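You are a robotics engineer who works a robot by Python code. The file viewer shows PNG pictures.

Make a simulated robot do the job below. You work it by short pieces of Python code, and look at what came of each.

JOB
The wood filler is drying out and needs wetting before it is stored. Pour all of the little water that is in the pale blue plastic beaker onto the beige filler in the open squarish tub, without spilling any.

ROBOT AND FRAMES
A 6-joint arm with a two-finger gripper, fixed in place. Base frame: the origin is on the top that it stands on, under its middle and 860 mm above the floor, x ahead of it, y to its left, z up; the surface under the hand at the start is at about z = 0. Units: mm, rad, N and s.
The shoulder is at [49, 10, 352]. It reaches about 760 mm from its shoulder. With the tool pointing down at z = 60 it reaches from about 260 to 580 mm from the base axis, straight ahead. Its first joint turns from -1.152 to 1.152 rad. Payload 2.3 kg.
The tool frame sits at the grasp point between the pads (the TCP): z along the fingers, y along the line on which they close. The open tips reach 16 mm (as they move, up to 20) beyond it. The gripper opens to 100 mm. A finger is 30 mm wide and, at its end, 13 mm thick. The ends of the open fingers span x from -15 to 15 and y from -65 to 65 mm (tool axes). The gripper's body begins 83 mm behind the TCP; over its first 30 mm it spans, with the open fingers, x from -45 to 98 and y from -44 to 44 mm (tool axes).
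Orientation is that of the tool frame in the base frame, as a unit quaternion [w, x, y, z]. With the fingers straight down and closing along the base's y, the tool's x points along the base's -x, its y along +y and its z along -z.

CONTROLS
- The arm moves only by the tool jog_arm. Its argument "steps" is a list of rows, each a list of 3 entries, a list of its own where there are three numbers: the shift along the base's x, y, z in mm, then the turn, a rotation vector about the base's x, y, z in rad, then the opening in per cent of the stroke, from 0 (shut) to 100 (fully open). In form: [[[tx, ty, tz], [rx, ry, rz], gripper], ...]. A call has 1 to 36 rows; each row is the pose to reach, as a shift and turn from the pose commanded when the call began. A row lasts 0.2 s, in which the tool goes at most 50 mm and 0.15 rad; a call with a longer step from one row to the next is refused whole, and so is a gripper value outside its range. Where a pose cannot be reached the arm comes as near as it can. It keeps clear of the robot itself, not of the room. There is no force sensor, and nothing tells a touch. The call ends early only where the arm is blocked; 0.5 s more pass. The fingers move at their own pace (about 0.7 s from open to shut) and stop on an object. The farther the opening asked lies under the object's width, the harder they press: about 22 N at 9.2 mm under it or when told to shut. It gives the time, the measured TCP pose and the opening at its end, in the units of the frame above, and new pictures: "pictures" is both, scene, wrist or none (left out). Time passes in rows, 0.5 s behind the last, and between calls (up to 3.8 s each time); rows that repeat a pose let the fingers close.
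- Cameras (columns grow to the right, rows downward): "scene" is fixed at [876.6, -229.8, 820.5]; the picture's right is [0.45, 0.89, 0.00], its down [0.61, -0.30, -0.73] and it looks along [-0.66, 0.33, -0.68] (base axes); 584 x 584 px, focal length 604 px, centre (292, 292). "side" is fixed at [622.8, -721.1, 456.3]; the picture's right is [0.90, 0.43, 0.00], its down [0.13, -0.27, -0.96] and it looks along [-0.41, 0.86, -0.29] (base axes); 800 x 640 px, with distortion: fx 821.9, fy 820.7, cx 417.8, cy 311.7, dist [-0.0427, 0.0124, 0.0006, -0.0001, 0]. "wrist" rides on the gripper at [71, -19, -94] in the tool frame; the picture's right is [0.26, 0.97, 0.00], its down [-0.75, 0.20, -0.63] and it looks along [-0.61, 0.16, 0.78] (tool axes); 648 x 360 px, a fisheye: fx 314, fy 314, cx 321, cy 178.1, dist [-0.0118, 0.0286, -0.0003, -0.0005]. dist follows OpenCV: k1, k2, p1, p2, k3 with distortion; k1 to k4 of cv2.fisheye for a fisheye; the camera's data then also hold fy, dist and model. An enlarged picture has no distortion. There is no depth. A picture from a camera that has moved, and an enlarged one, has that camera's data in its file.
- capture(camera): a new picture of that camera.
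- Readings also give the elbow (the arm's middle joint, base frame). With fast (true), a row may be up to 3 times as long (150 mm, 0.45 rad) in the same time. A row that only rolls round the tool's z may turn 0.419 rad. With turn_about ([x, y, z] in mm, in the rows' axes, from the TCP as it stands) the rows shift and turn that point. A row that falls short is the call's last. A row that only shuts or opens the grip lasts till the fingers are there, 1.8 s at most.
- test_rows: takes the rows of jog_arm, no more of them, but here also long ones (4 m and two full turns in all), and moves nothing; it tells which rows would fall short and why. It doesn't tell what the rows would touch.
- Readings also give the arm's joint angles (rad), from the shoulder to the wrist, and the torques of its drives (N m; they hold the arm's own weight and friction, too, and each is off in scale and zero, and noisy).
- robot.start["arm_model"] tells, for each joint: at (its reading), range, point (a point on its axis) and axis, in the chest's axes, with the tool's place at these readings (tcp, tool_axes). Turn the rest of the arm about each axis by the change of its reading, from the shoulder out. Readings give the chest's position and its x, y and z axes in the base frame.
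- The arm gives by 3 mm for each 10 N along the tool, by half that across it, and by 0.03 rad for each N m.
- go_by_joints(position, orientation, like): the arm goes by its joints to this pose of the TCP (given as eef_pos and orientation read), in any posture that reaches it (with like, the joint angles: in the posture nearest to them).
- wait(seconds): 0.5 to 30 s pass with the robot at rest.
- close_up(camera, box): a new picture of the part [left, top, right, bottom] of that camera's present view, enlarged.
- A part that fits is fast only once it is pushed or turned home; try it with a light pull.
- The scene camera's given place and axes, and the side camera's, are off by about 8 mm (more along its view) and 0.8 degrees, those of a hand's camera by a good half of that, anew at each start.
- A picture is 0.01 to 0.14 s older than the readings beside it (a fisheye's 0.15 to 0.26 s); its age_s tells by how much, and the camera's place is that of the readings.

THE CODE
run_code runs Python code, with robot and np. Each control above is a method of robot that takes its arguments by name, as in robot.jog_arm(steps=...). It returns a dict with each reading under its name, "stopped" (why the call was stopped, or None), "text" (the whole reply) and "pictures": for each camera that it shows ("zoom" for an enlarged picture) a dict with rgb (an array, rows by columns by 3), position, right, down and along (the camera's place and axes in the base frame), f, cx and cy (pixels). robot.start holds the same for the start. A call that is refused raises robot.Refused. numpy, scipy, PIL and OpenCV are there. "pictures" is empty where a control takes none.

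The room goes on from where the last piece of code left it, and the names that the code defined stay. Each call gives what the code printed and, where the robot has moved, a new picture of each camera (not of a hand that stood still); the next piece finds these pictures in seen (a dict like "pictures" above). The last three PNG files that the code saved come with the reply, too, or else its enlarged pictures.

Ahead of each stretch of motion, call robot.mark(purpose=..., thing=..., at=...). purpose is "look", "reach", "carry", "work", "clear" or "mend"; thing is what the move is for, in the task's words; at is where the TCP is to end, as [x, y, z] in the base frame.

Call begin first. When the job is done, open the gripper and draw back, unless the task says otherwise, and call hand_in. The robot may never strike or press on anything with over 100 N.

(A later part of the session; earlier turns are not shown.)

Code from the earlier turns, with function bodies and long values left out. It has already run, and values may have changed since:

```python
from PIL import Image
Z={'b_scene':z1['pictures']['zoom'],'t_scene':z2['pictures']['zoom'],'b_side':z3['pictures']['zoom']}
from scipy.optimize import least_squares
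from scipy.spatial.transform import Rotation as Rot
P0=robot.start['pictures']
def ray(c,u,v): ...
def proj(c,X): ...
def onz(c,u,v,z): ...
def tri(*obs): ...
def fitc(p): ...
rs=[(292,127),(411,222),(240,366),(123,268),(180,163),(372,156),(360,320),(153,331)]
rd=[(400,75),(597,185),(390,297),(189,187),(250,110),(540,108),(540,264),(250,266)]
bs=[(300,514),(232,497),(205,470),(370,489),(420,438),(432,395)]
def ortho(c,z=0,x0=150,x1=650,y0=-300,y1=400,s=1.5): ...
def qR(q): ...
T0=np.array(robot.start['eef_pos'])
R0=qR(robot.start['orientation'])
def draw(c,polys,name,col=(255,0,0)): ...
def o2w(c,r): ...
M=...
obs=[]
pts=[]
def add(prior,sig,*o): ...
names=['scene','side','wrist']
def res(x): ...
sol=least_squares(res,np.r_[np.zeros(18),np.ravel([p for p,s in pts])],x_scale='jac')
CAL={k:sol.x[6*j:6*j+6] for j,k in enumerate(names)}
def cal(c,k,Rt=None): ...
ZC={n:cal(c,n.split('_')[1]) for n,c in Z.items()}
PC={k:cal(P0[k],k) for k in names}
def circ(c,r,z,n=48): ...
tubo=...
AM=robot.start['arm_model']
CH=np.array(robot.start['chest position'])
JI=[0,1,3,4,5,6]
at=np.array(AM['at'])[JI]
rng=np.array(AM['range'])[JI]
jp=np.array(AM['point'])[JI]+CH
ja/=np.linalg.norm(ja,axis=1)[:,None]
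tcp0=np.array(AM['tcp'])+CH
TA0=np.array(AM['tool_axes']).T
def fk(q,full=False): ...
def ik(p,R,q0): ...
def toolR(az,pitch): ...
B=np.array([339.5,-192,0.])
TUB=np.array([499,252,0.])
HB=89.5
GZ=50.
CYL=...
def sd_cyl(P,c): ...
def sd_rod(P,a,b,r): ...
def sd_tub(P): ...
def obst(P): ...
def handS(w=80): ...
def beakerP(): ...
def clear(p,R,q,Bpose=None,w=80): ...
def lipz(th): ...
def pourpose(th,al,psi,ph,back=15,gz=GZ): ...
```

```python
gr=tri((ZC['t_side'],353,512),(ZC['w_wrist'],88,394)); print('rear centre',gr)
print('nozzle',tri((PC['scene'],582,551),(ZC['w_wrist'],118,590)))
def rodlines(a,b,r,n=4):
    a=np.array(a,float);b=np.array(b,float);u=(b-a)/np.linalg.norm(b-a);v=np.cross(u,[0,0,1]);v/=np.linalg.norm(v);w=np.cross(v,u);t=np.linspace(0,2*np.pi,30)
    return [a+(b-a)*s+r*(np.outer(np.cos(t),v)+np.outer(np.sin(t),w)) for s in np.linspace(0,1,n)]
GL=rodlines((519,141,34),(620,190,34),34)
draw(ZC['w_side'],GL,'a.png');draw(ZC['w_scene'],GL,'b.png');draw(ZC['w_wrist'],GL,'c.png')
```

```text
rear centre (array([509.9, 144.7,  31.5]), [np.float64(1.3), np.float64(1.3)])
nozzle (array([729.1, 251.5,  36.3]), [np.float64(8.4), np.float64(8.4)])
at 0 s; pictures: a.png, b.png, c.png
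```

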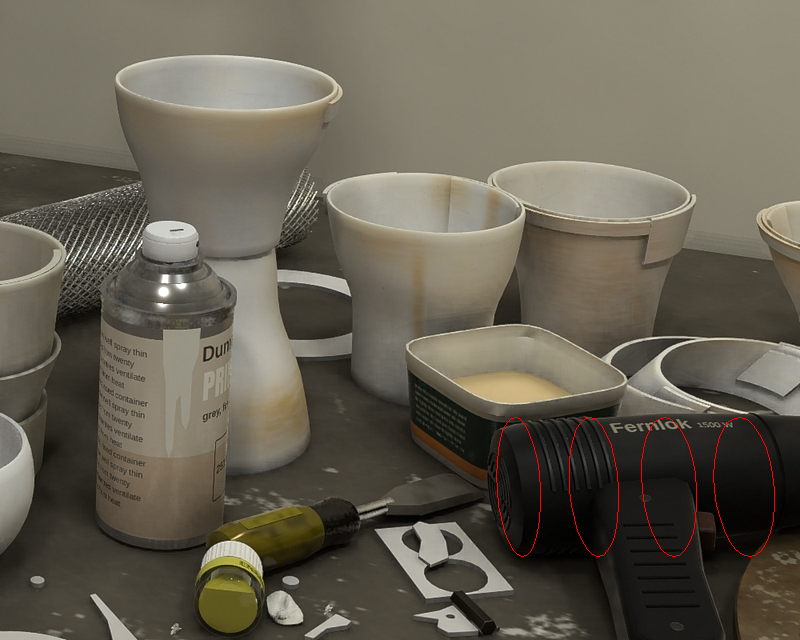

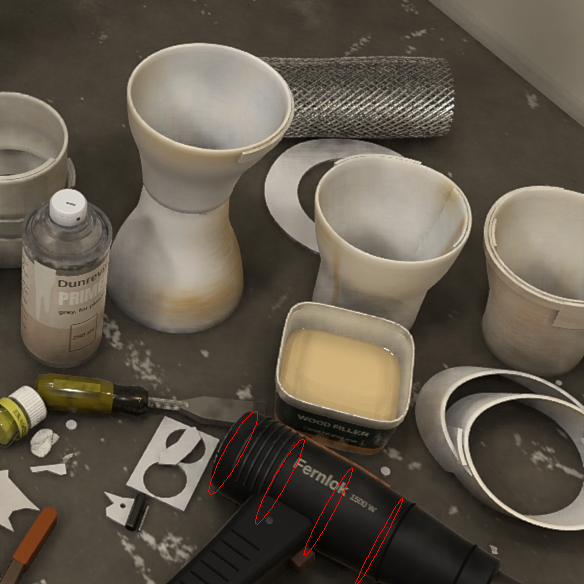

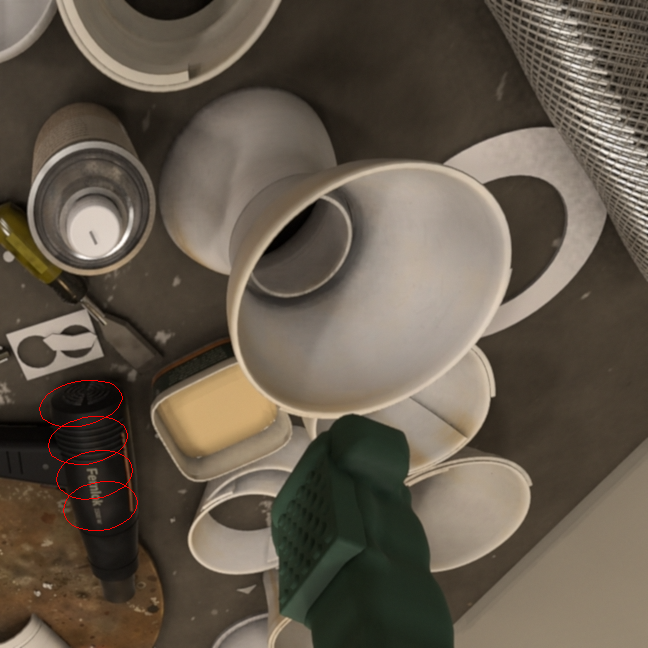

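```python
CYL['cups']=(237,94.5,54,128);CYL['bowl']=(263,3,53,66)
_ob=obst
def obst(P):
    o=_ob(P); o['gun']=sd_rod(P,(512,146,34),(690,222,34),35); return o
def lipz(th): return np.interp(th,[0,30,50,62,72,80,88,120],[200,172,140,122,107,95,86,84])
ths=[0,15,30,40,50,60,66,72,80,90,98,106]
for ph in (10,15,20):
  for al in (80,90,100,110):
    for psi in (0,8,16,24):
        q=np.array([-0.1,1.2,1.2,1.2,1.3,0.5]);emax=0;Q=[];W={}
        for th in ths:
            p,R,Bp=pourpose(th,al,psi,ph); q,e=ik(p,R,q); emax=max(emax,e); Q.append(q)
            if e>2: break
            c=clear(p,R,q,Bp)
            for k,v in c.items():
                if v<W.get(k,(999,))[0]: W[k]=(round(v),th)
        Q=np.array(Q)
        if emax<2: print(ph,al,psi,[(k[0][0]+'-'+k[1],v) for k,v in sorted(W.items(),key=lambda a:a[1])[:4]],Q[-1].round(2),'minq4',Q[:,2].min().round(2),'minq6',np.abs(Q[:,4]).min().round(2))
```

```text
10 80 0 [('b-gun', (22, 66)), ('h-hour', (30, 80)), ('b-pot2', (31, 106)), ('b-tub', (31, 106))] [-0.54  1.47  0.32 -0.34  1.66  2.31] minq4 0.32 minq6 0.66
10 80 8 [('h-spray', (19, 0)), ('b-gun', (22, 66)), ('h-hour', (31, 30)), ('b-pot2', (31, 106))] [-0.57  1.27  0.78 -0.44  1.33  2.47] minq4 0.78 minq6 0.43
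10 80 16 [('h-spray', (3, 0)), ('h-hour', (17, 90)), ('b-gun', (22, 66)), ('a-spray', (28, 0))] [-0.6   1.18  1.01 -0.58  1.14  2.63] minq4 1.01 minq6 0.21
10 80 24 [('h-spray', (-12, 0)), ('h-hour', (4, 90)), ('a-spray', (9, 0)), ('b-gun', (22, 66))] [-0.64  1.13  1.19  2.39 -1.01 -0.31] minq4 1.19 minq6 0.04
10 90 0 [('b-gun', (15, 72)), ('b-tub', (31, 106)), ('b-pot2', (38, 106)), ('h-hour', (39, 106))] [-0.55  1.37  0.55 -0.39  1.48  2.2 ] minq4 0.55 minq6 0.8
10 90 8 [('b-gun', (15, 72)), ('b-tub', (31, 106)), ('b-pot2', (38, 106)), ('h-hour', (39, 90))] [-0.57  1.22  0.9  -0.49  1.2   2.36] minq4 0.9 minq6 0.56
10 90 16 [('b-gun', (15, 72)), ('h-hour', (26, 90)), ('b-tub', (31, 106)), ('h-spray', (33, 0))] [-0.6   1.13  1.13 -0.64  1.01  2.54] minq4 1.13 minq6 0.32
10 90 24 [('h-hour', (13, 90)), ('b-gun', (15, 72)), ('h-spray', (17, 0)), ('b-tub', (31, 106))] [-0.63  1.08  1.31 -0.85  0.86  2.78] minq4 1.31 minq6 0.09
10 100 0 [('b-gun', (14, 72)), ('b-tub', (31, 106)), ('b-gunh', (42, 80)), ('h-gun', (44, 80))] [-0.55  1.31  0.69 -0.43  1.35  2.09] minq4 0.69 minq6 0.94
10 100 8 [('b-gun', (14, 72)), ('b-tub', (31, 106)), ('b-gunh', (42, 80)), ('h-hour', (42, 90))] [-0.57  1.17  1.   -0.54  1.08  2.25] minq4 1.0 minq6 0.67
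10 100 16 [('b-gun', (14, 72)), ('h-hour', (29, 106)), ('b-tub', (31, 106)), ('b-gunh', (42, 80))] [-0.59  1.09  1.23 -0.71  0.87  2.45] minq4 1.23 minq6 0.42
10 100 24 [('b-gun', (14, 72)), ('h-hour', (15, 98)), ('b-tub', (31, 106)), ('h-tub', (36, 90))] [-0.61  1.04  1.41 -0.96  0.73  2.74] minq4 1.41 minq6 0.17
10 110 8 [('b-gun', (14, 66)), ('b-tub', (31, 106)), ('b-gunh', (39, 80)), ('h-hour', (40, 106))] [-0.57  1.13  1.1  -0.59  0.96  2.14] minq4 0.55 minq6 0.74
10 110 16 [('b-gun', (14, 66)), ('h-hour', (26, 106)), ('b-tub', (31, 106)), ('b-gunh', (39, 80))] [-0.58  1.06  1.31 -0.78  0.75  2.36] minq4 0.93 minq6 0.48
10 110 24 [('h-hour', (9, 106)), ('b-gun', (14, 66)), ('b-tub', (31, 106)), ('h-tub', (35, 90))] [-0.59  1.01  1.49 -1.09  0.6   2.7 ] minq4 1.18 minq6 0.22
15 80 8 [('h-spray', (19, 0)), ('b-gun', (22, 66)), ('h-hour', (31, 30)), ('b-pot2', (31, 106))] [-0.59  1.37  0.6  -0.48  1.48  2.45] minq4 0.6 minq6 0.45
15 80 16 [('h-spray', (3, 0)), ('h-hour', (17, 90)), ('b-gun', (22, 66)), ('b-pot2', (31, 106))] [-0.62  1.25  0.88 -0.6   1.27  2.63] minq4 0.88 minq6 0.24
15 80 24 [('h-spray', (-8, 0)), ('h-hour', (4, 90)), ('a-spray', (21, 0)), ('b-gun', (22, 66))] [-0.66  1.19  1.07  2.39 -1.13 -0.32] minq4 1.07 minq6 0.03
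15 90 0 [('b-gun', (15, 72)), ('b-tub', (31, 106)), ('b-pot2', (38, 106)), ('h-hour', (39, 106))] [-0.57  1.54  0.19 -0.45  1.7   2.15] minq4 0.19 minq6 0.81
15 90 8 [('b-gun', (15, 72)), ('b-tub', (31, 106)), ('b-pot2', (38, 106)), ('h-hour', (39, 90))] [-0.6   1.29  0.78 -0.54  1.32  2.37] minq4 0.78 minq6 0.57
15 90 16 [('b-gun', (15, 72)), ('h-hour', (26, 90)), ('b-tub', (31, 106)), ('h-spray', (33, 0))] [-0.62  1.19  1.03 -0.68  1.12  2.56] minq4 1.03 minq6 0.34
15 90 24 [('h-hour', (13, 98)), ('b-gun', (15, 72)), ('h-spray', (17, 0)), ('h-pot2', (31, 106))] [-0.65  1.13  1.22 -0.86  0.98  2.79] minq4 1.22 minq6 0.11
15 100 0 [('b-gun', (14, 72)), ('b-tub', (31, 106)), ('b-gunh', (42, 80)), ('h-gun', (44, 80))] [-0.58  1.38  0.57 -0.5   1.44  2.1 ] minq4 0.57 minq6 0.94
15 100 8 [('b-gun', (14, 72)), ('b-tub', (31, 106)), ('b-gunh', (42, 80)), ('h-hour', (42, 90))] [-0.6   1.22  0.93 -0.6   1.17  2.29] minq4 0.93 minq6 0.68
15 100 16 [('b-gun', (14, 72)), ('h-hour', (30, 106)), ('b-tub', (31, 106)), ('h-pot2', (38, 106))] [-0.62  1.14  1.16 -0.76  0.97  2.5 ] minq4 1.16 minq6 0.43
15 100 24 [('b-gun', (14, 72)), ('h-hour', (15, 106)), ('h-pot2', (31, 106)), ('b-tub', (31, 106))] [-0.64  1.08  1.34 -0.98  0.83  2.76] minq4 1.34 minq6 0.19
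15 110 8 [('b-gun', (14, 66)), ('b-tub', (31, 106)), ('b-gunh', (39, 80)), ('h-hour', (41, 98))] [-0.6   1.17  1.05 -0.67  1.03  2.21] minq4 0.66 minq6 0.76
15 110 16 [('b-gun', (14, 66)), ('h-hour', (26, 106)), ('b-tub', (31, 106)), ('h-pot2', (38, 106))] [-0.61  1.09  1.27 -0.85  0.83  2.44] minq4 0.99 minq6 0.5
15 110 24 [('h-hour', (11, 98)), ('b-gun', (14, 66)), ('h-pot2', (31, 106)), ('b-tub', (31, 106))] [-0.62  1.04  1.44 -1.13  0.7   2.75] minq4 1.22 minq6 0.24
20 80 8 [('h-spray', (21, 0)), ('b-gun', (22, 66)), ('h-hour', (31, 30)), ('b-pot2', (31, 106))] [-0.61  1.57  0.19 -0.54  1.73  2.37] minq4 0.19 minq6 0.45
20 80 16 [('h-spray', (7, 0)), ('h-hour', (18, 80)), ('b-gun', (22, 66)), ('h-pot2', (27, 106))] [-0.64  1.35  0.72 -0.63  1.42  2.61] minq4 0.72 minq6 0.24
20 80 24 [('h-spray', (-1, 0)), ('h-hour', (4, 80)), ('h-pot2', (21, 106)), ('b-gun', (22, 66))] [-0.67  1.27  0.94  2.38 -1.27 -0.34] minq4 0.94 minq6 0.07
20 90 8 [('b-gun', (15, 72)), ('b-tub', (31, 106)), ('h-pot2', (32, 106)), ('b-pot2', (38, 106))] [-0.62  1.37  0.63 -0.59  1.44  2.36] minq4 0.63 minq6 0.58
20 90 16 [('b-gun', (15, 72)), ('h-hour', (26, 90)), ('h-pot2', (27, 106)), ('b-tub', (31, 106))] [-0.65  1.26  0.92 -0.71  1.24  2.56] minq4 0.92 minq6 0.37
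20 90 24 [('h-hour', (12, 98)), ('b-gun', (15, 72)), ('h-spray', (20, 0)), ('h-pot2', (21, 106))] [-0.67  1.19  1.12 -0.87  1.1   2.78] minq4 1.12 minq6 0.15
20 100 0 [('b-gun', (14, 72)), ('b-tub', (31, 106)), ('h-pot2', (35, 106)), ('b-gunh', (42, 80))] [-0.6   1.48  0.39 -0.56  1.57  2.09] minq4 0.39 minq6 0.95
20 100 8 [('b-gun', (14, 72)), ('b-tub', (31, 106)), ('h-pot2', (32, 106)), ('b-gunh', (42, 80))] [-0.62  1.28  0.84 -0.66  1.26  2.31] minq4 0.84 minq6 0.7
20 100 16 [('b-gun', (14, 72)), ('h-pot2', (27, 106)), ('h-hour', (30, 98)), ('b-tub', (31, 106))] [-0.64  1.19  1.09 -0.8   1.07  2.52] minq4 1.09 minq6 0.46
20 100 24 [('b-gun', (14, 72)), ('h-hour', (14, 98)), ('h-pot2', (21, 106)), ('b-tub', (31, 106))] [-0.66  1.13  1.27 -1.    0.94  2.78] minq4 1.27 minq6 0.22
20 110 8 [('b-gun', (14, 66)), ('b-tub', (31, 106)), ('h-pot2', (32, 106)), ('b-gunh', (39, 80))] [-0.63  1.21  1.   -0.74  1.1   2.26] minq4 0.74 minq6 0.77
20 110 16 [('b-gun', (14, 66)), ('h-hour', (26, 98)), ('h-pot2', (27, 106)), ('b-tub', (31, 106))] [-0.64  1.13  1.22 -0.91  0.92  2.49] minq4 1.03 minq6 0.51
20 110 24 [('h-hour', (10, 106)), ('b-gun', (14, 66)), ('h-pot2', (21, 106)), ('b-tub', (31, 106))] [-0.65  1.09  1.39 -1.15  0.8   2.79] minq4 1.25 minq6 0.27
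at 0 s; pictures: none, as the robot has not moved
```

```python
from scipy.spatial.transform import Slerp
PH=15; AZ=70; AL=90; PSI=8
RG=toolR(AZ,PH); zh=np.array([np.cos(np.radians(AZ)),np.sin(np.radians(AZ)),0])
PG=B+3*zh+[0,0,GZ]
PRE=PG-72*RG[:,2]+[0,0,12]
def bez(P,t):
    P=[np.array(p,float) for p in P]
    while len(P)>1: P=[a*(1-t)+b*t for a,b in zip(P,P[1:])]
    return P[0]
def sl(Ra,Rb,t): return Rot.from_rotvec(Rot.from_matrix(Rb@Ra.T).as_rotvec()*t).as_matrix()@Ra
def ease(t,a=0.25):
    t=min(max(t,0),1); v=1/(1-a)
    return v*t*t/(2*a) if t<a else (1-v*(1-t)**2/(2*a) if t>1-a else v*(t-a/2))
CMD=[T0.copy(),R0.copy()]
def rows(path,g):
    gs=g if hasattr(g,'__len__') else [g]*len(path)
    return [[(p-CMD[0]).round(2).tolist(),Rot.from_matrix(R@CMD[1].T).as_rotvec().round(5).tolist(),float(w)] for (p,R),w in zip(path,gs)]
def check(path,q,held=None,w=80,extra=None,verbose=True):
    pp,Rp=CMD
    for i,(p,R) in enumerate(path):
        qn,e=ik(p,R,q); Bp=None if held is None else (p+R@held[0],R@held[1])
        c=clear(p,R,qn,Bp,w)
        if extra is not None:
            S=handS(w); c[('hand','beaker')]=(sd_cyl(p+S[:,:3]@R.T,extra)-S[:,3]).min()
        k=sorted(c,key=c.get)[:2]
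        if verbose: print(i,p.round(0),'d %.0f %.3f'%(np.linalg.norm(p-pp),Rot.from_matrix(R@Rp.T).magnitude()),qn.round(2),'dq %.2f e %.1f'%(np.abs(qn-q).max(),e),[(a[0][0]+'-'+a[1],round(c[a])) for a in k])
        q=qn;pp,Rp=p,R
    return q
def qnow(r): return np.array(r['joint angles'])[JI]
N=24
path1=[]
for i in range(1,N+1):
    s=ease(i/N)
    path1.append((bez([T0,(345,-90,390),(322,-270,235),PRE],s),sl(R0,RG,ease(i/N,0.22))))
print(PG,PRE)
q1=check(path1,qnow(robot.start),w=100,extra=(B[0],B[1],42,90))
print(robot.test_rows(steps=rows(path1,100))['text'])
```

```text
[ 340.52606043 -189.18092214   50.        ] [ 316.73970198 -254.53340486   80.63497125]
0 [327.  67. 384.] d 2 0.011 [-0.2   0.06  1.82  0.    1.26  0.21] dq 0.01 e 0.0 [('h-hour', 161), ('h-spray', 201)]
1 [328.  60. 384.] d 7 0.033 [-0.17  0.07  1.82  0.03  1.27  0.19] dq 0.03 e 0.0 [('h-hour', 163), ('h-spray', 202)]
2 [329.  49. 383.] d 11 0.056 [-0.11  0.08  1.81  0.06  1.29  0.17] dq 0.06 e 0.0 [('h-hour', 167), ('h-spray', 204)]
3 [330.  33. 382.] d 16 0.078 [-0.03  0.09  1.79  0.11  1.31  0.13] dq 0.08 e 0.0 [('h-hour', 173), ('h-spray', 205)]
4 [332.  13. 380.] d 20 0.100 [0.06 0.12 1.78 0.16 1.34 0.1 ] dq 0.10 e 0.0 [('h-hour', 181), ('h-spray', 205)]
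5 [333. -11. 374.] d 25 0.117 [0.17 0.17 1.76 0.22 1.38 0.06] dq 0.11 e 0.0 [('h-hour', 192), ('h-spray', 203)]
6 [334. -38. 366.] d 28 0.117 [0.28 0.23 1.74 0.27 1.41 0.03] dq 0.11 e 0.0 [('h-spray', 201), ('h-hour', 204)]
7 [334. -64. 355.] d 28 0.117 [0.38 0.3  1.71 0.31 1.44 0.  ] dq 0.10 e 0.0 [('h-spray', 201), ('h-ped', 217)]
8 [334. -89. 342.] d 28 0.117 [ 0.47  0.38  1.68  0.34  1.47 -0.01] dq 0.09 e 0.0 [('h-spray', 202), ('h-ped', 212)]
9 [ 333. -113.  327.] d 28 0.117 [ 0.55  0.46  1.64  0.38  1.5  -0.02] dq 0.09 e 0.0 [('h-beaker', 199), ('h-spray', 205)]
10 [ 332. -136.  311.] d 29 0.117 [ 0.63  0.56  1.59  0.41  1.53 -0.01] dq 0.09 e 0.0 [('h-beaker', 182), ('h-ped', 204)]
11 [ 331. -158.  292.] d 28 0.117 [0.7  0.65 1.54 0.43 1.56 0.  ] dq 0.10 e 0.0 [('h-beaker', 163), ('h-ped', 201)]
12 [ 329. -178.  273.] d 28 0.117 [0.76 0.76 1.48 0.46 1.59 0.02] dq 0.10 e 0.0 [('h-beaker', 145), ('h-ped', 200)]
13 [ 327. -197.  251.] d 28 0.117 [0.81 0.86 1.41 0.5  1.62 0.06] dq 0.11 e 0.0 [('h-beaker', 126), ('h-ped', 201)]
14 [ 326. -213.  229.] d 28 0.117 [0.86 0.97 1.33 0.53 1.64 0.1 ] dq 0.11 e 0.0 [('h-beaker', 107), ('h-table', 193)]
15 [ 324. -227.  206.] d 27 0.117 [0.9  1.08 1.26 0.57 1.67 0.15] dq 0.11 e 0.0 [('h-beaker', 89), ('h-table', 172)]
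16 [ 322. -238.  182.] d 27 0.117 [0.94 1.19 1.18 0.61 1.7  0.2 ] dq 0.11 e 0.0 [('h-beaker', 71), ('h-table', 150)]
17 [ 321. -247.  157.] d 26 0.117 [0.98 1.29 1.1  0.65 1.72 0.26] dq 0.11 e 0.0 [('h-beaker', 55), ('h-table', 129)]
18 [ 319. -252.  134.] d 24 0.117 [1.01 1.39 1.03 0.7  1.74 0.32] dq 0.10 e 0.0 [('h-beaker', 42), ('h-table', 109)]
19 [ 318. -255.  115.] d 19 0.100 [1.03 1.47 0.98 0.74 1.74 0.38] dq 0.08 e 0.0 [('h-beaker', 30), ('h-table', 93)]
20 [ 317. -255.  100.] d 15 0.078 [1.05 1.53 0.94 0.78 1.74 0.42] dq 0.06 e 0.0 [('h-beaker', 25), ('h-table', 80)]
21 [ 317. -255.   89.] d 11 0.056 [1.06 1.57 0.92 0.81 1.74 0.45] dq 0.04 e 0.0 [('h-beaker', 25), ('h-table', 72)]
22 [ 317. -255.   83.] d 6 0.033 [1.07 1.59 0.91 0.82 1.74 0.46] dq 0.02 e 0.0 [('h-beaker', 26), ('h-table', 66)]
23 [ 317. -255.   81.] d 2 0.011 [1.07 1.6  0.91 0.83 1.74 0.47] dq 0.01 e 0.0 [('h-beaker', 26), ('h-table', 65)]
every row is in reach
at 0 s; pictures: scene, wrist, side
```

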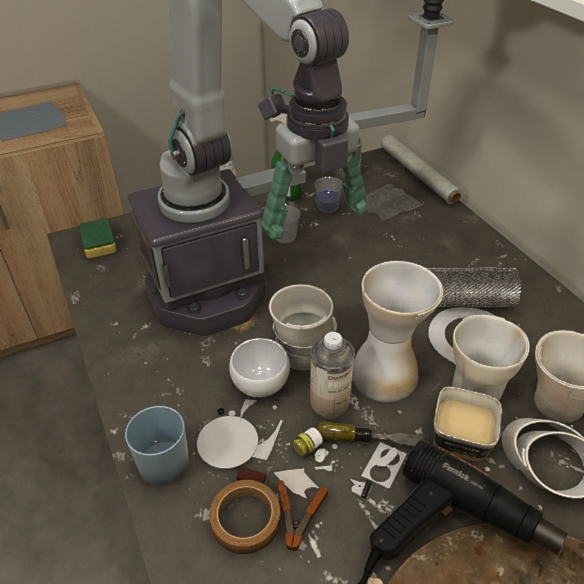

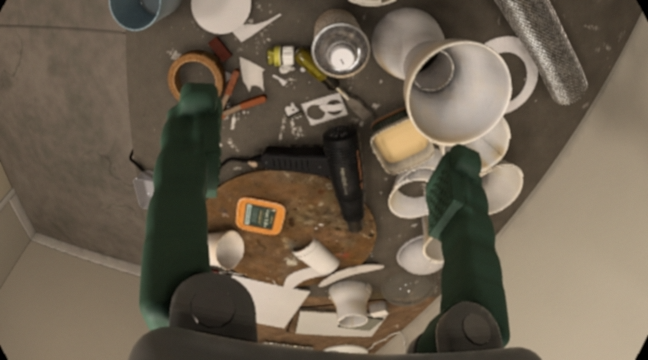

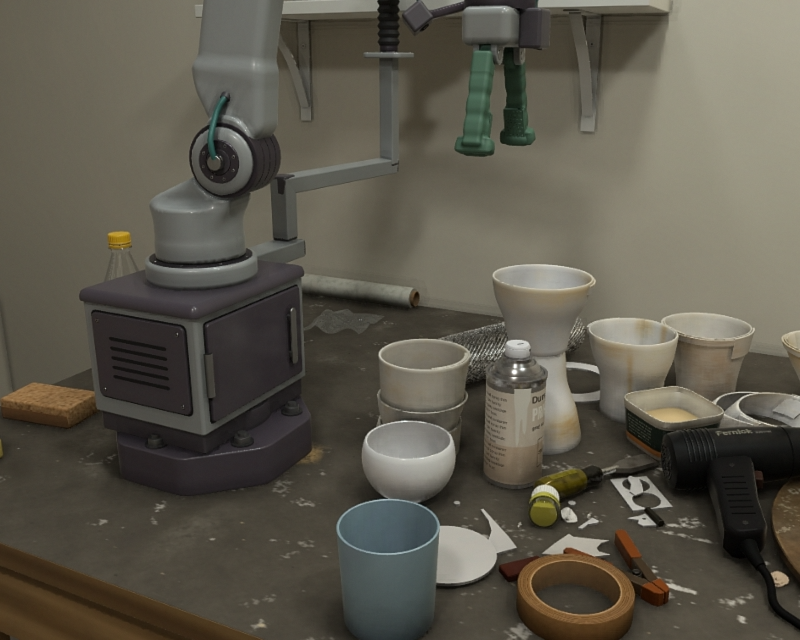

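```python
def go(path,g,pictures="none"):
    r=robot.jog_arm(steps=rows(path,g),pictures=pictures) if pictures!="none" else robot.jog_arm(steps=rows(path,g))
    CMD[0],CMD[1]=path[-1][0].copy(),path[-1][1].copy()
    print(r['text']); print('stopped',r['stopped'],'err',(np.array(r['eef_pos'])-CMD[0]).round(1),Rot.from_matrix(qR(r['orientation'])@CMD[1].T).as_rotvec().round(4))
    return r
robot.mark(purpose="reach",thing="pale blue plastic beaker",at=PG.round(1).tolist())
r=go(path1,100)
```

```text
time: 5.2
eef_pos: [315.9, -253.4, 80.2]
orientation: [-0.349, 0.65, 0.454, 0.499]
width: 100.0
joint angles: [1.07, 1.607, 0.0, 0.901, 0.827, 1.74, 0.469]
joint torques: [0.23, -9.93, -0.34, -1.82, 0.53, 1.02, 0.02]
elbow: [166.9, -300.0, 314.0]
joints allow a turn about the tool's z of: [2.443, -3.316]
chest position: [0.8, -0.0, 351.8]
chest axes: [[1.0, 0.0, 0.0], [0.0, 1.0, 0.0], [0.0, 0.0, 1.0]]
stopped None err [-0.8  1.1 -0.4] [ 0.001   0.0003 -0.0019]
at 5 s; pictures: scene, wrist, side
```

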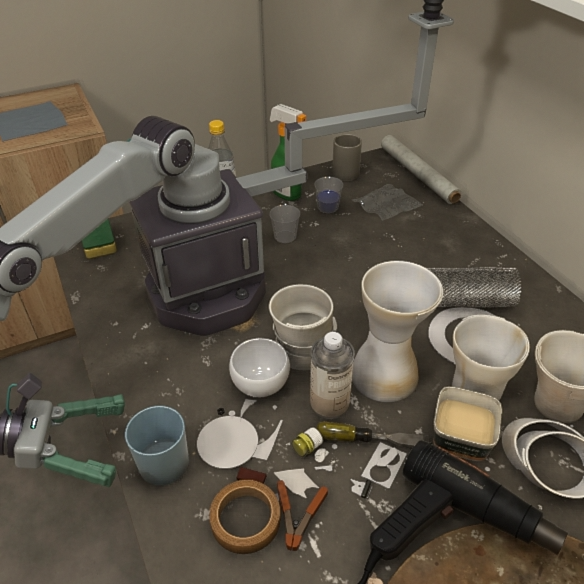

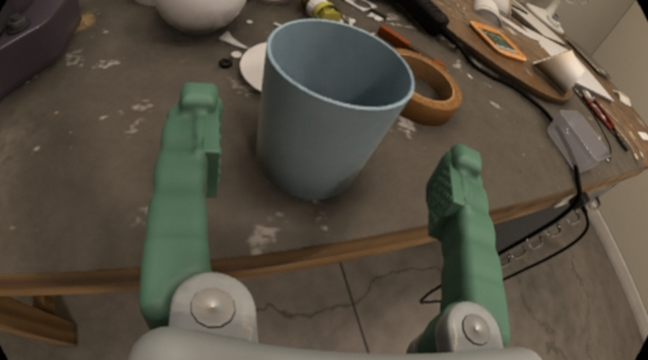

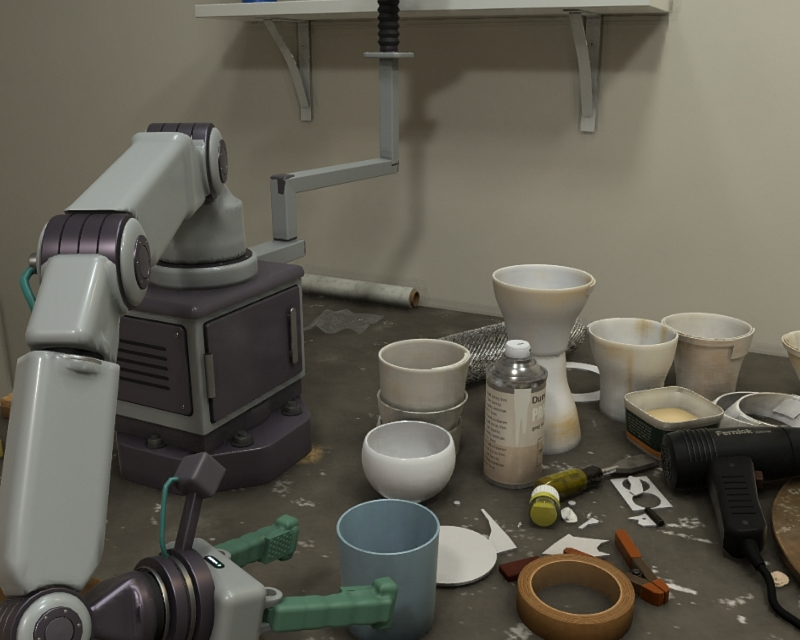

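```python
Tn=np.array(r['eef_pos']);Rn=qR(r['orientation'])
w=cal(robot.close_up(camera="wrist",box=[170,0,490,240])['pictures']['zoom'],'wrist',Rn)
s=cal(robot.close_up(camera="scene",box=[60,370,200,510])['pictures']['zoom'],'scene')
d=cal(robot.close_up(camera="side",box=[240,470,452,640])['pictures']['zoom'],'side')
def tipl(T,R): return [[T+R@np.array([x,sg*y,16]) for x,y in ((-15,52),(15,52),(15,65),(-15,65),(-15,52))] for sg in (1,-1)]
L=[circ(B,41.7,89.5),circ(B,37.7,0)]+tipl(Tn,Rn)
draw(w,L,'a.png');draw(s,L,'b.png');draw(d,L,'c.png')
```

```text
at 5 s; pictures: a.png, b.png, c.png
```

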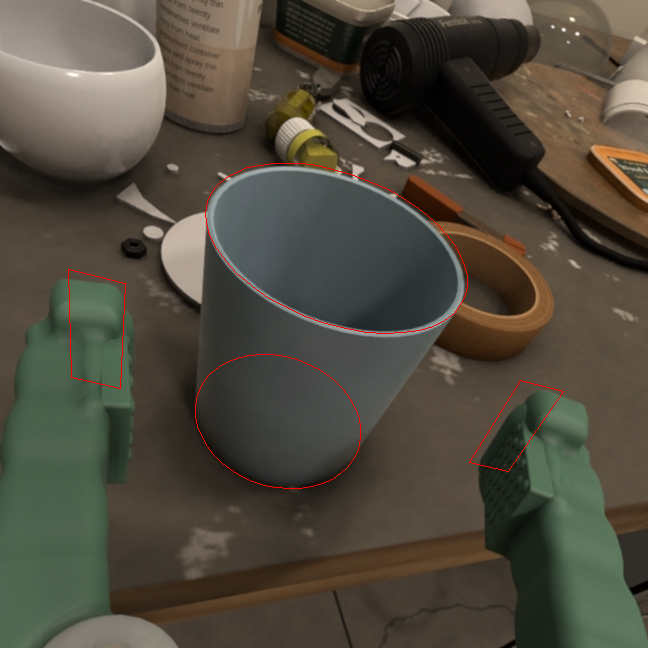

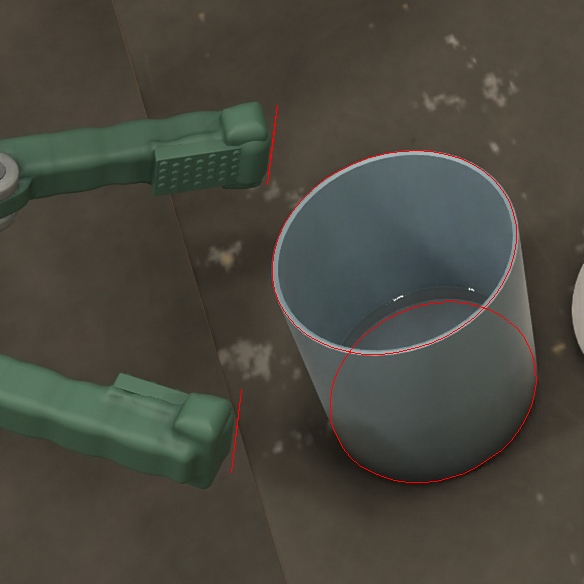

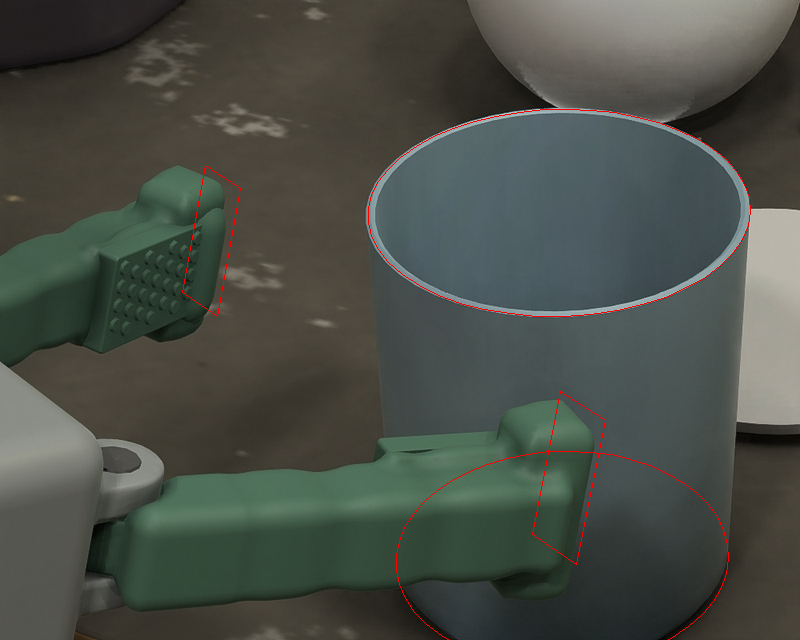

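```python
N=7
path2=[(bez([PRE,PG-35*RG[:,2],PG],ease(i/N,0.35)),RG) for i in range(1,N+1)]
r=go(path2+[path2[-1]]*3,[100]*N+[100,68,68])
```

```text
time: 8.0
eef_pos: [340.6, -187.2, 49.8]
orientation: [-0.35, 0.65, 0.455, 0.498]
width: 87.7
joint angles: [0.955, 1.602, 0.0, 1.122, 0.916, 1.557, 0.34]
joint torques: [0.24, -9.36, -0.26, -1.2, 0.32, 0.86, 0.0]
elbow: [200.8, -281.4, 314.5]
joints allow a turn about the tool's z of: [2.618, -3.316]
chest position: [0.8, -0.0, 351.8]
chest axes: [[1.0, 0.0, 0.0], [0.0, 1.0, 0.0], [0.0, 0.0, 1.0]]
stopped None err [ 0.1  2.  -0.2] [0.0004 0.0018 0.0011]
at 8 s; pictures: scene, wrist, side
```

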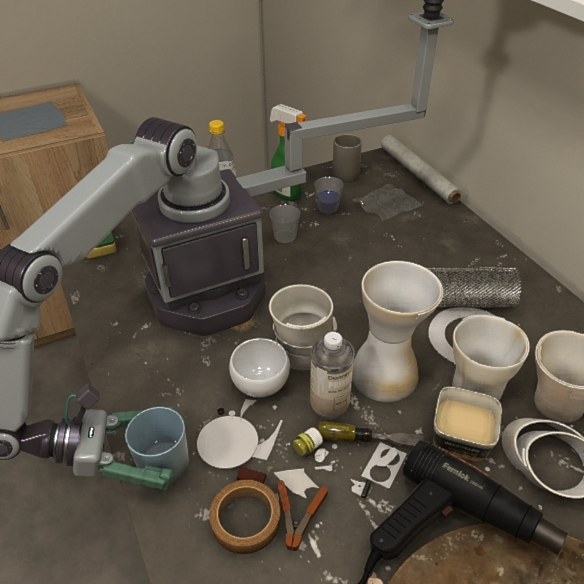

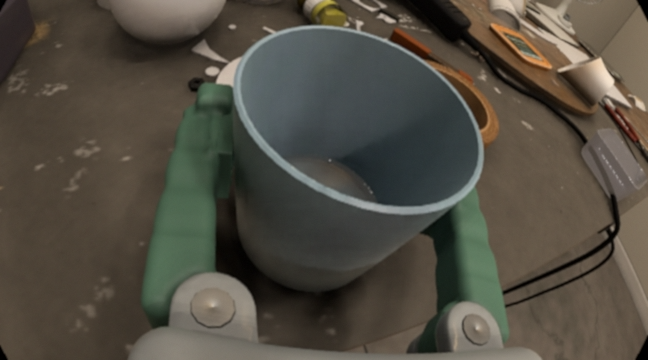

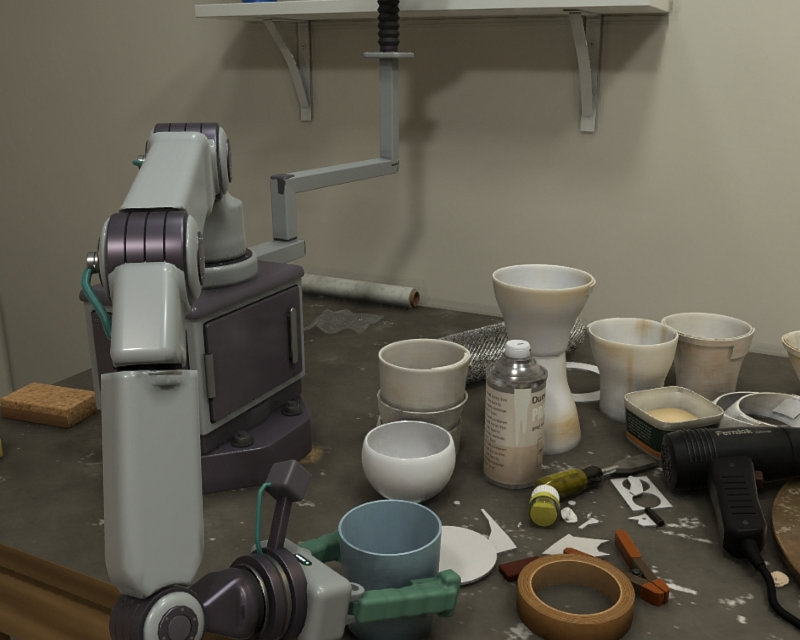

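```python
Tn=np.array(r['eef_pos']);Rn=qR(r['orientation'])
rw=robot.close_up(camera="wrist",box=[150,0,520,330]); print(rw['text'])
w=cal(rw['pictures']['zoom'],'wrist',Rn)
s=cal(robot.close_up(camera="scene",box=[85,385,200,500])['pictures']['zoom'],'scene')
d=cal(robot.close_up(camera="side",box=[280,480,480,640])['pictures']['zoom'],'side')
L=[circ(B,41.7,89.5),circ(B,37.7,0)]
draw(w,L,'a.png');draw(s,L,'b.png');draw(d,L,'c.png')
```

```text
1.35 times; it has an f, cx and cy of its own
at 8 s; pictures: a.png, b.png, c.png
```

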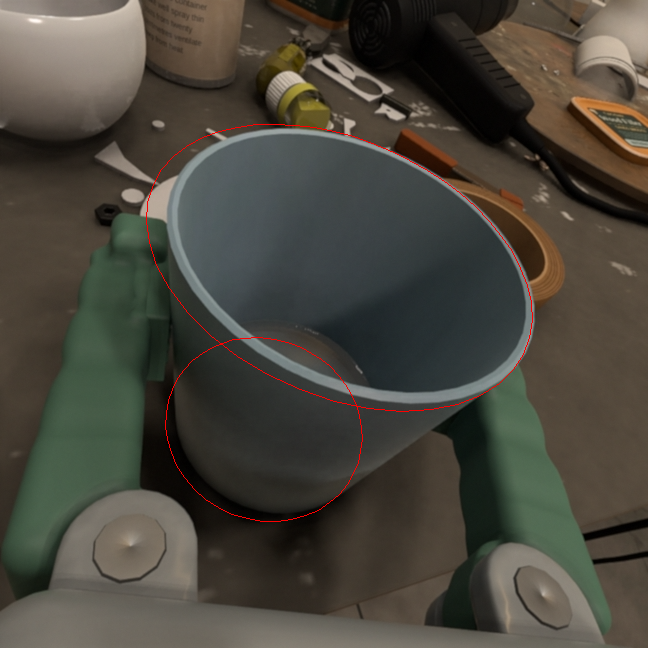

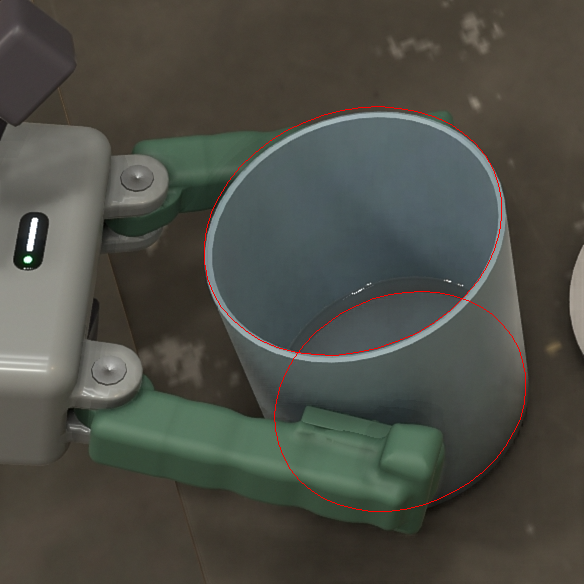

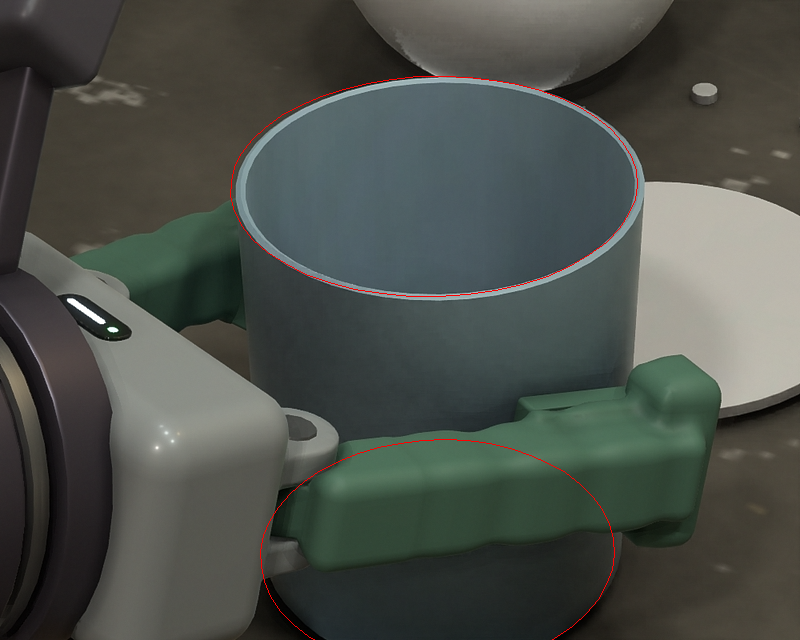

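```python
ps=[(385,112),(505,205),(330,362),(205,262),(262,157),(468,140),(455,312),(232,330)]
pd=[(440,77),(644,190),(440,300),(237,190)]
print(fitc([onz(s,*p,89.5) for p in ps]),fitc([onz(d,*p,89.5) for p in pd]))
B2=np.array([341.3,-191.6,0.]); TG=Tn.copy(); RGm=Rn.copy()
HELD=(RGm.T@(B2-TG),RGm.T)   # beaker base and axes in the tool frame
print(HELD[0])
AL=82;PSI=8
def lipz(th): return np.interp(th,[0,30,50,60,70,76,82,88,100,110],[200,168,136,119,103,94,86,80,78,78])
def beaker_to_tool(b,Rb):
    R=Rb@HELD[1].T; return b-R@HELD[0],R
YAW=np.radians(AL-PSI-AZ)
e1=np.array([np.cos(np.radians(AL)),np.sin(np.radians(AL)),0]); e2=np.cross([0,0,1],e1)
LIPB=Rot.from_rotvec([0,0,-YAW]).apply(e1)*41.7+[0,0,HB]
def Rbk(th,yaw=None): return Rot.from_rotvec(e2*np.radians(th)).as_matrix()@Rot.from_rotvec([0,0,YAW if yaw is None else yaw]).as_matrix()
LXY=TUB-15*e1
def pour(th,dz=0):
    Rb=Rbk(th); return beaker_to_tool(LXY+[0,0,lipz(th)+dz]-Rb@LIPB,Rb)
TH0=55
pe,Re=pour(TH0)
def carry(N):
    out=[]
    for i in range(1,N+1):
        u=ease(i/N,0.25)
        p=bez([CMD0,CMD0+[0,0,150],(470,-130,170),(490,70,175),pe],u)
        k=np.clip((u-0.35)/0.65,0,1); th=TH0*(k*k*(2-k)); ky=np.clip((u-0.1)/0.6,0,1)
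        Rb=Rbk(th,YAW*ky*ky*(3-2*ky))
        out.append((p,Rb@HELD[1].T))
    return out
CMD0=CMD[0].copy()
path3=carry(26)
q3=check(path3,qnow(r),held=HELD)
print(robot.test_rows(steps=rows(path3,68))['text'])
```

```text
(array([ 341.9, -192.2,   41.8]), np.float64(0.86)) (array([ 341. , -192. ,   41.9]), np.float64(0.23))
[-49.10617622   2.24894838   9.13321894]
0 [ 341. -189.   52.] d 2 0.002 [0.96 1.59 1.13 0.91 1.56 0.34] dq 0.01 e 0.0 [('b-table', 3), ('h-table', 33)]
1 [ 341. -189.   59.] d 7 0.000 [0.96 1.57 1.16 0.91 1.55 0.34] dq 0.03 e 0.0 [('b-table', 9), ('h-table', 40)]
2 [ 341. -189.   70.] d 11 0.000 [0.95 1.53 1.2  0.92 1.55 0.33] dq 0.04 e 0.0 [('b-table', 20), ('h-table', 50)]
3 [ 343. -188.   84.] d 14 0.000 [0.95 1.48 1.25 0.92 1.55 0.34] dq 0.05 e 0.0 [('b-table', 34), ('b-tape', 63)]
4 [ 347. -185.   99.] d 16 0.000 [0.94 1.43 1.3  0.93 1.55 0.34] dq 0.05 e 0.0 [('b-table', 50), ('b-tape', 61)]
5 [ 354. -181.  116.] d 18 0.001 [0.92 1.38 1.34 0.94 1.55 0.35] dq 0.05 e 0.0 [('b-tape', 62), ('b-table', 66)]
6 [ 363. -174.  131.] d 19 0.003 [0.9  1.33 1.38 0.96 1.55 0.37] dq 0.05 e 0.0 [('b-tape', 64), ('b-table', 81)]
7 [ 374. -164.  143.] d 19 0.006 [0.87 1.3  1.4  0.99 1.55 0.38] dq 0.04 e 0.0 [('b-tape', 68), ('b-table', 94)]
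8 [ 386. -152.  153.] d 20 0.007 [0.83 1.27 1.42 1.01 1.54 0.4 ] dq 0.04 e 0.0 [('b-tape', 73), ('b-table', 103)]
9 [ 399. -138.  160.] d 21 0.008 [0.79 1.25 1.44 1.04 1.53 0.41] dq 0.04 e 0.0 [('b-tape', 80), ('b-table', 110)]
10 [ 411. -120.  165.] d 22 0.013 [0.74 1.22 1.46 1.08 1.51 0.42] dq 0.05 e 0.0 [('b-tape', 84), ('b-table', 114)]
11 [ 424. -101.  168.] d 23 0.032 [0.68 1.19 1.49 1.1  1.46 0.42] dq 0.05 e 0.0 [('b-tape', 86), ('b-table', 116)]
12 [436. -79. 169.] d 25 0.050 [0.62 1.15 1.53 1.13 1.39 0.43] dq 0.07 e 0.0 [('b-tape', 87), ('h-spray', 108)]
13 [447. -55. 169.] d 26 0.066 [0.56 1.1  1.58 1.16 1.31 0.43] dq 0.08 e 0.0 [('b-tape', 88), ('h-spray', 90)]
14 [456. -29. 169.] d 27 0.078 [0.48 1.05 1.63 1.18 1.21 0.45] dq 0.10 e 0.0 [('h-spray', 72), ('b-spray', 91)]
15 [465.  -3. 167.] d 28 0.088 [0.4  1.   1.68 1.21 1.1  0.47] dq 0.11 e 0.0 [('h-spray', 56), ('b-spray', 78)]
16 [472.  26. 165.] d 29 0.095 [0.31 0.95 1.71 1.23 0.98 0.51] dq 0.12 e 0.0 [('h-spray', 45), ('b-spray', 68)]
17 [478.  54. 162.] d 29 0.099 [0.21 0.91 1.74 1.23 0.86 0.57] dq 0.12 e 0.0 [('h-spray', 39), ('b-spray', 62)]
18 [483.  83. 158.] d 29 0.101 [0.11 0.88 1.75 1.21 0.73 0.66] dq 0.12 e 0.0 [('h-spray', 40), ('b-spray', 61)]
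19 [485. 111. 153.] d 29 0.098 [0.   0.87 1.74 1.14 0.62 0.8 ] dq 0.14 e 0.0 [('h-spray', 45), ('b-gun', 47)]
20 [487. 135. 149.] d 24 0.081 [-0.08  0.87  1.71  1.03  0.54  0.96] dq 0.16 e 0.0 [('b-gun', 34), ('h-hour', 49)]
21 [488. 153. 144.] d 19 0.063 [-0.15  0.87  1.68  0.91  0.49  1.13] dq 0.17 e 0.0 [('b-gun', 25), ('h-hour', 41)]
22 [488. 167. 141.] d 14 0.046 [-0.2   0.88  1.65  0.8   0.47  1.27] dq 0.14 e 0.0 [('b-gun', 20), ('h-hour', 36)]
23 [488. 177. 138.] d 10 0.031 [-0.23  0.9   1.63  0.71  0.45  1.38] dq 0.11 e 0.0 [('b-gun', 18), ('h-hour', 34)]
24 [488. 182. 136.] d 6 0.018 [-0.25  0.9   1.61  0.66  0.45  1.45] dq 0.06 e 0.0 [('b-gun', 17), ('h-hour', 32)]
25 [488. 184. 135.] d 2 0.006 [-0.25  0.9   1.61  0.64  0.45  1.47] dq 0.02 e 0.0 [('b-gun', 17), ('h-hour', 32)]
every row is in reach
at 8 s; pictures: scene, wrist, side
```

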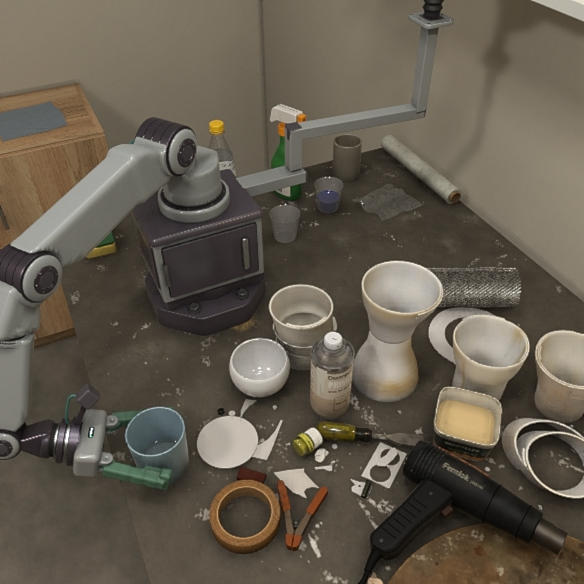

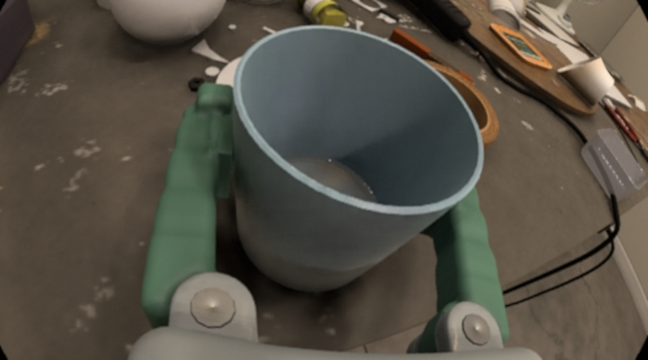

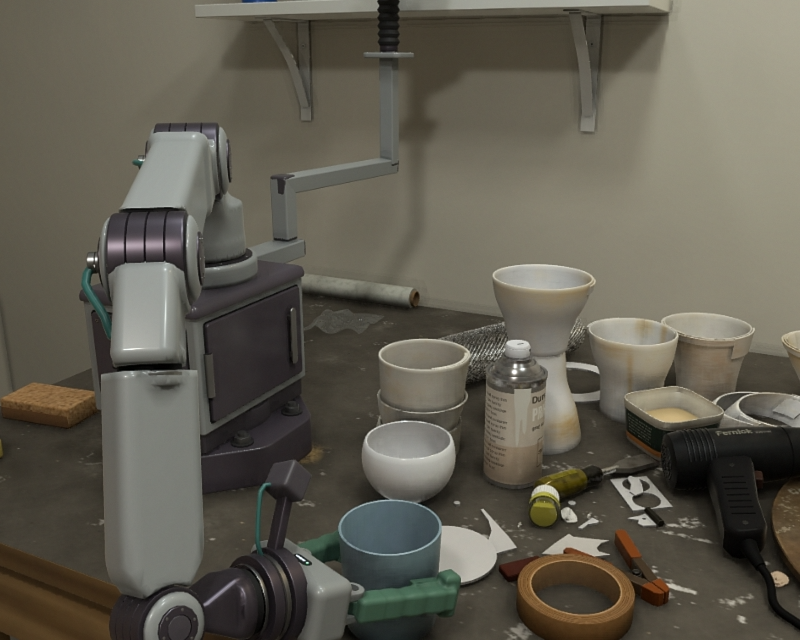

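```python
robot.mark(purpose="carry",thing="pale blue plastic beaker to the filler tub",at=pe.round(1).tolist())
r=go(path3,68)
```

```text
time: 13.5
eef_pos: [487.1, 184.4, 135.9]
orientation: [-0.066, 0.761, 0.622, 0.172]
width: 87.7
joint angles: [-0.253, 0.904, 0.0, 1.613, 0.654, 0.44, 1.457]
joint torques: [-0.04, -10.08, -0.38, -2.64, 0.25, -0.1, -0.06]
elbow: [289.8, 75.5, 517.4]
joints allow a turn about the tool's z of: [1.571, -4.363]
chest position: [0.8, -0.0, 351.8]
chest axes: [[1.0, 0.0, 0.0], [0.0, 1.0, 0.0], [0.0, 0.0, 1.0]]
stopped None err [-0.7  0.6  0.4] [-0.0004 -0.0014  0.0002]
at 14 s; pictures: scene, wrist, side
```

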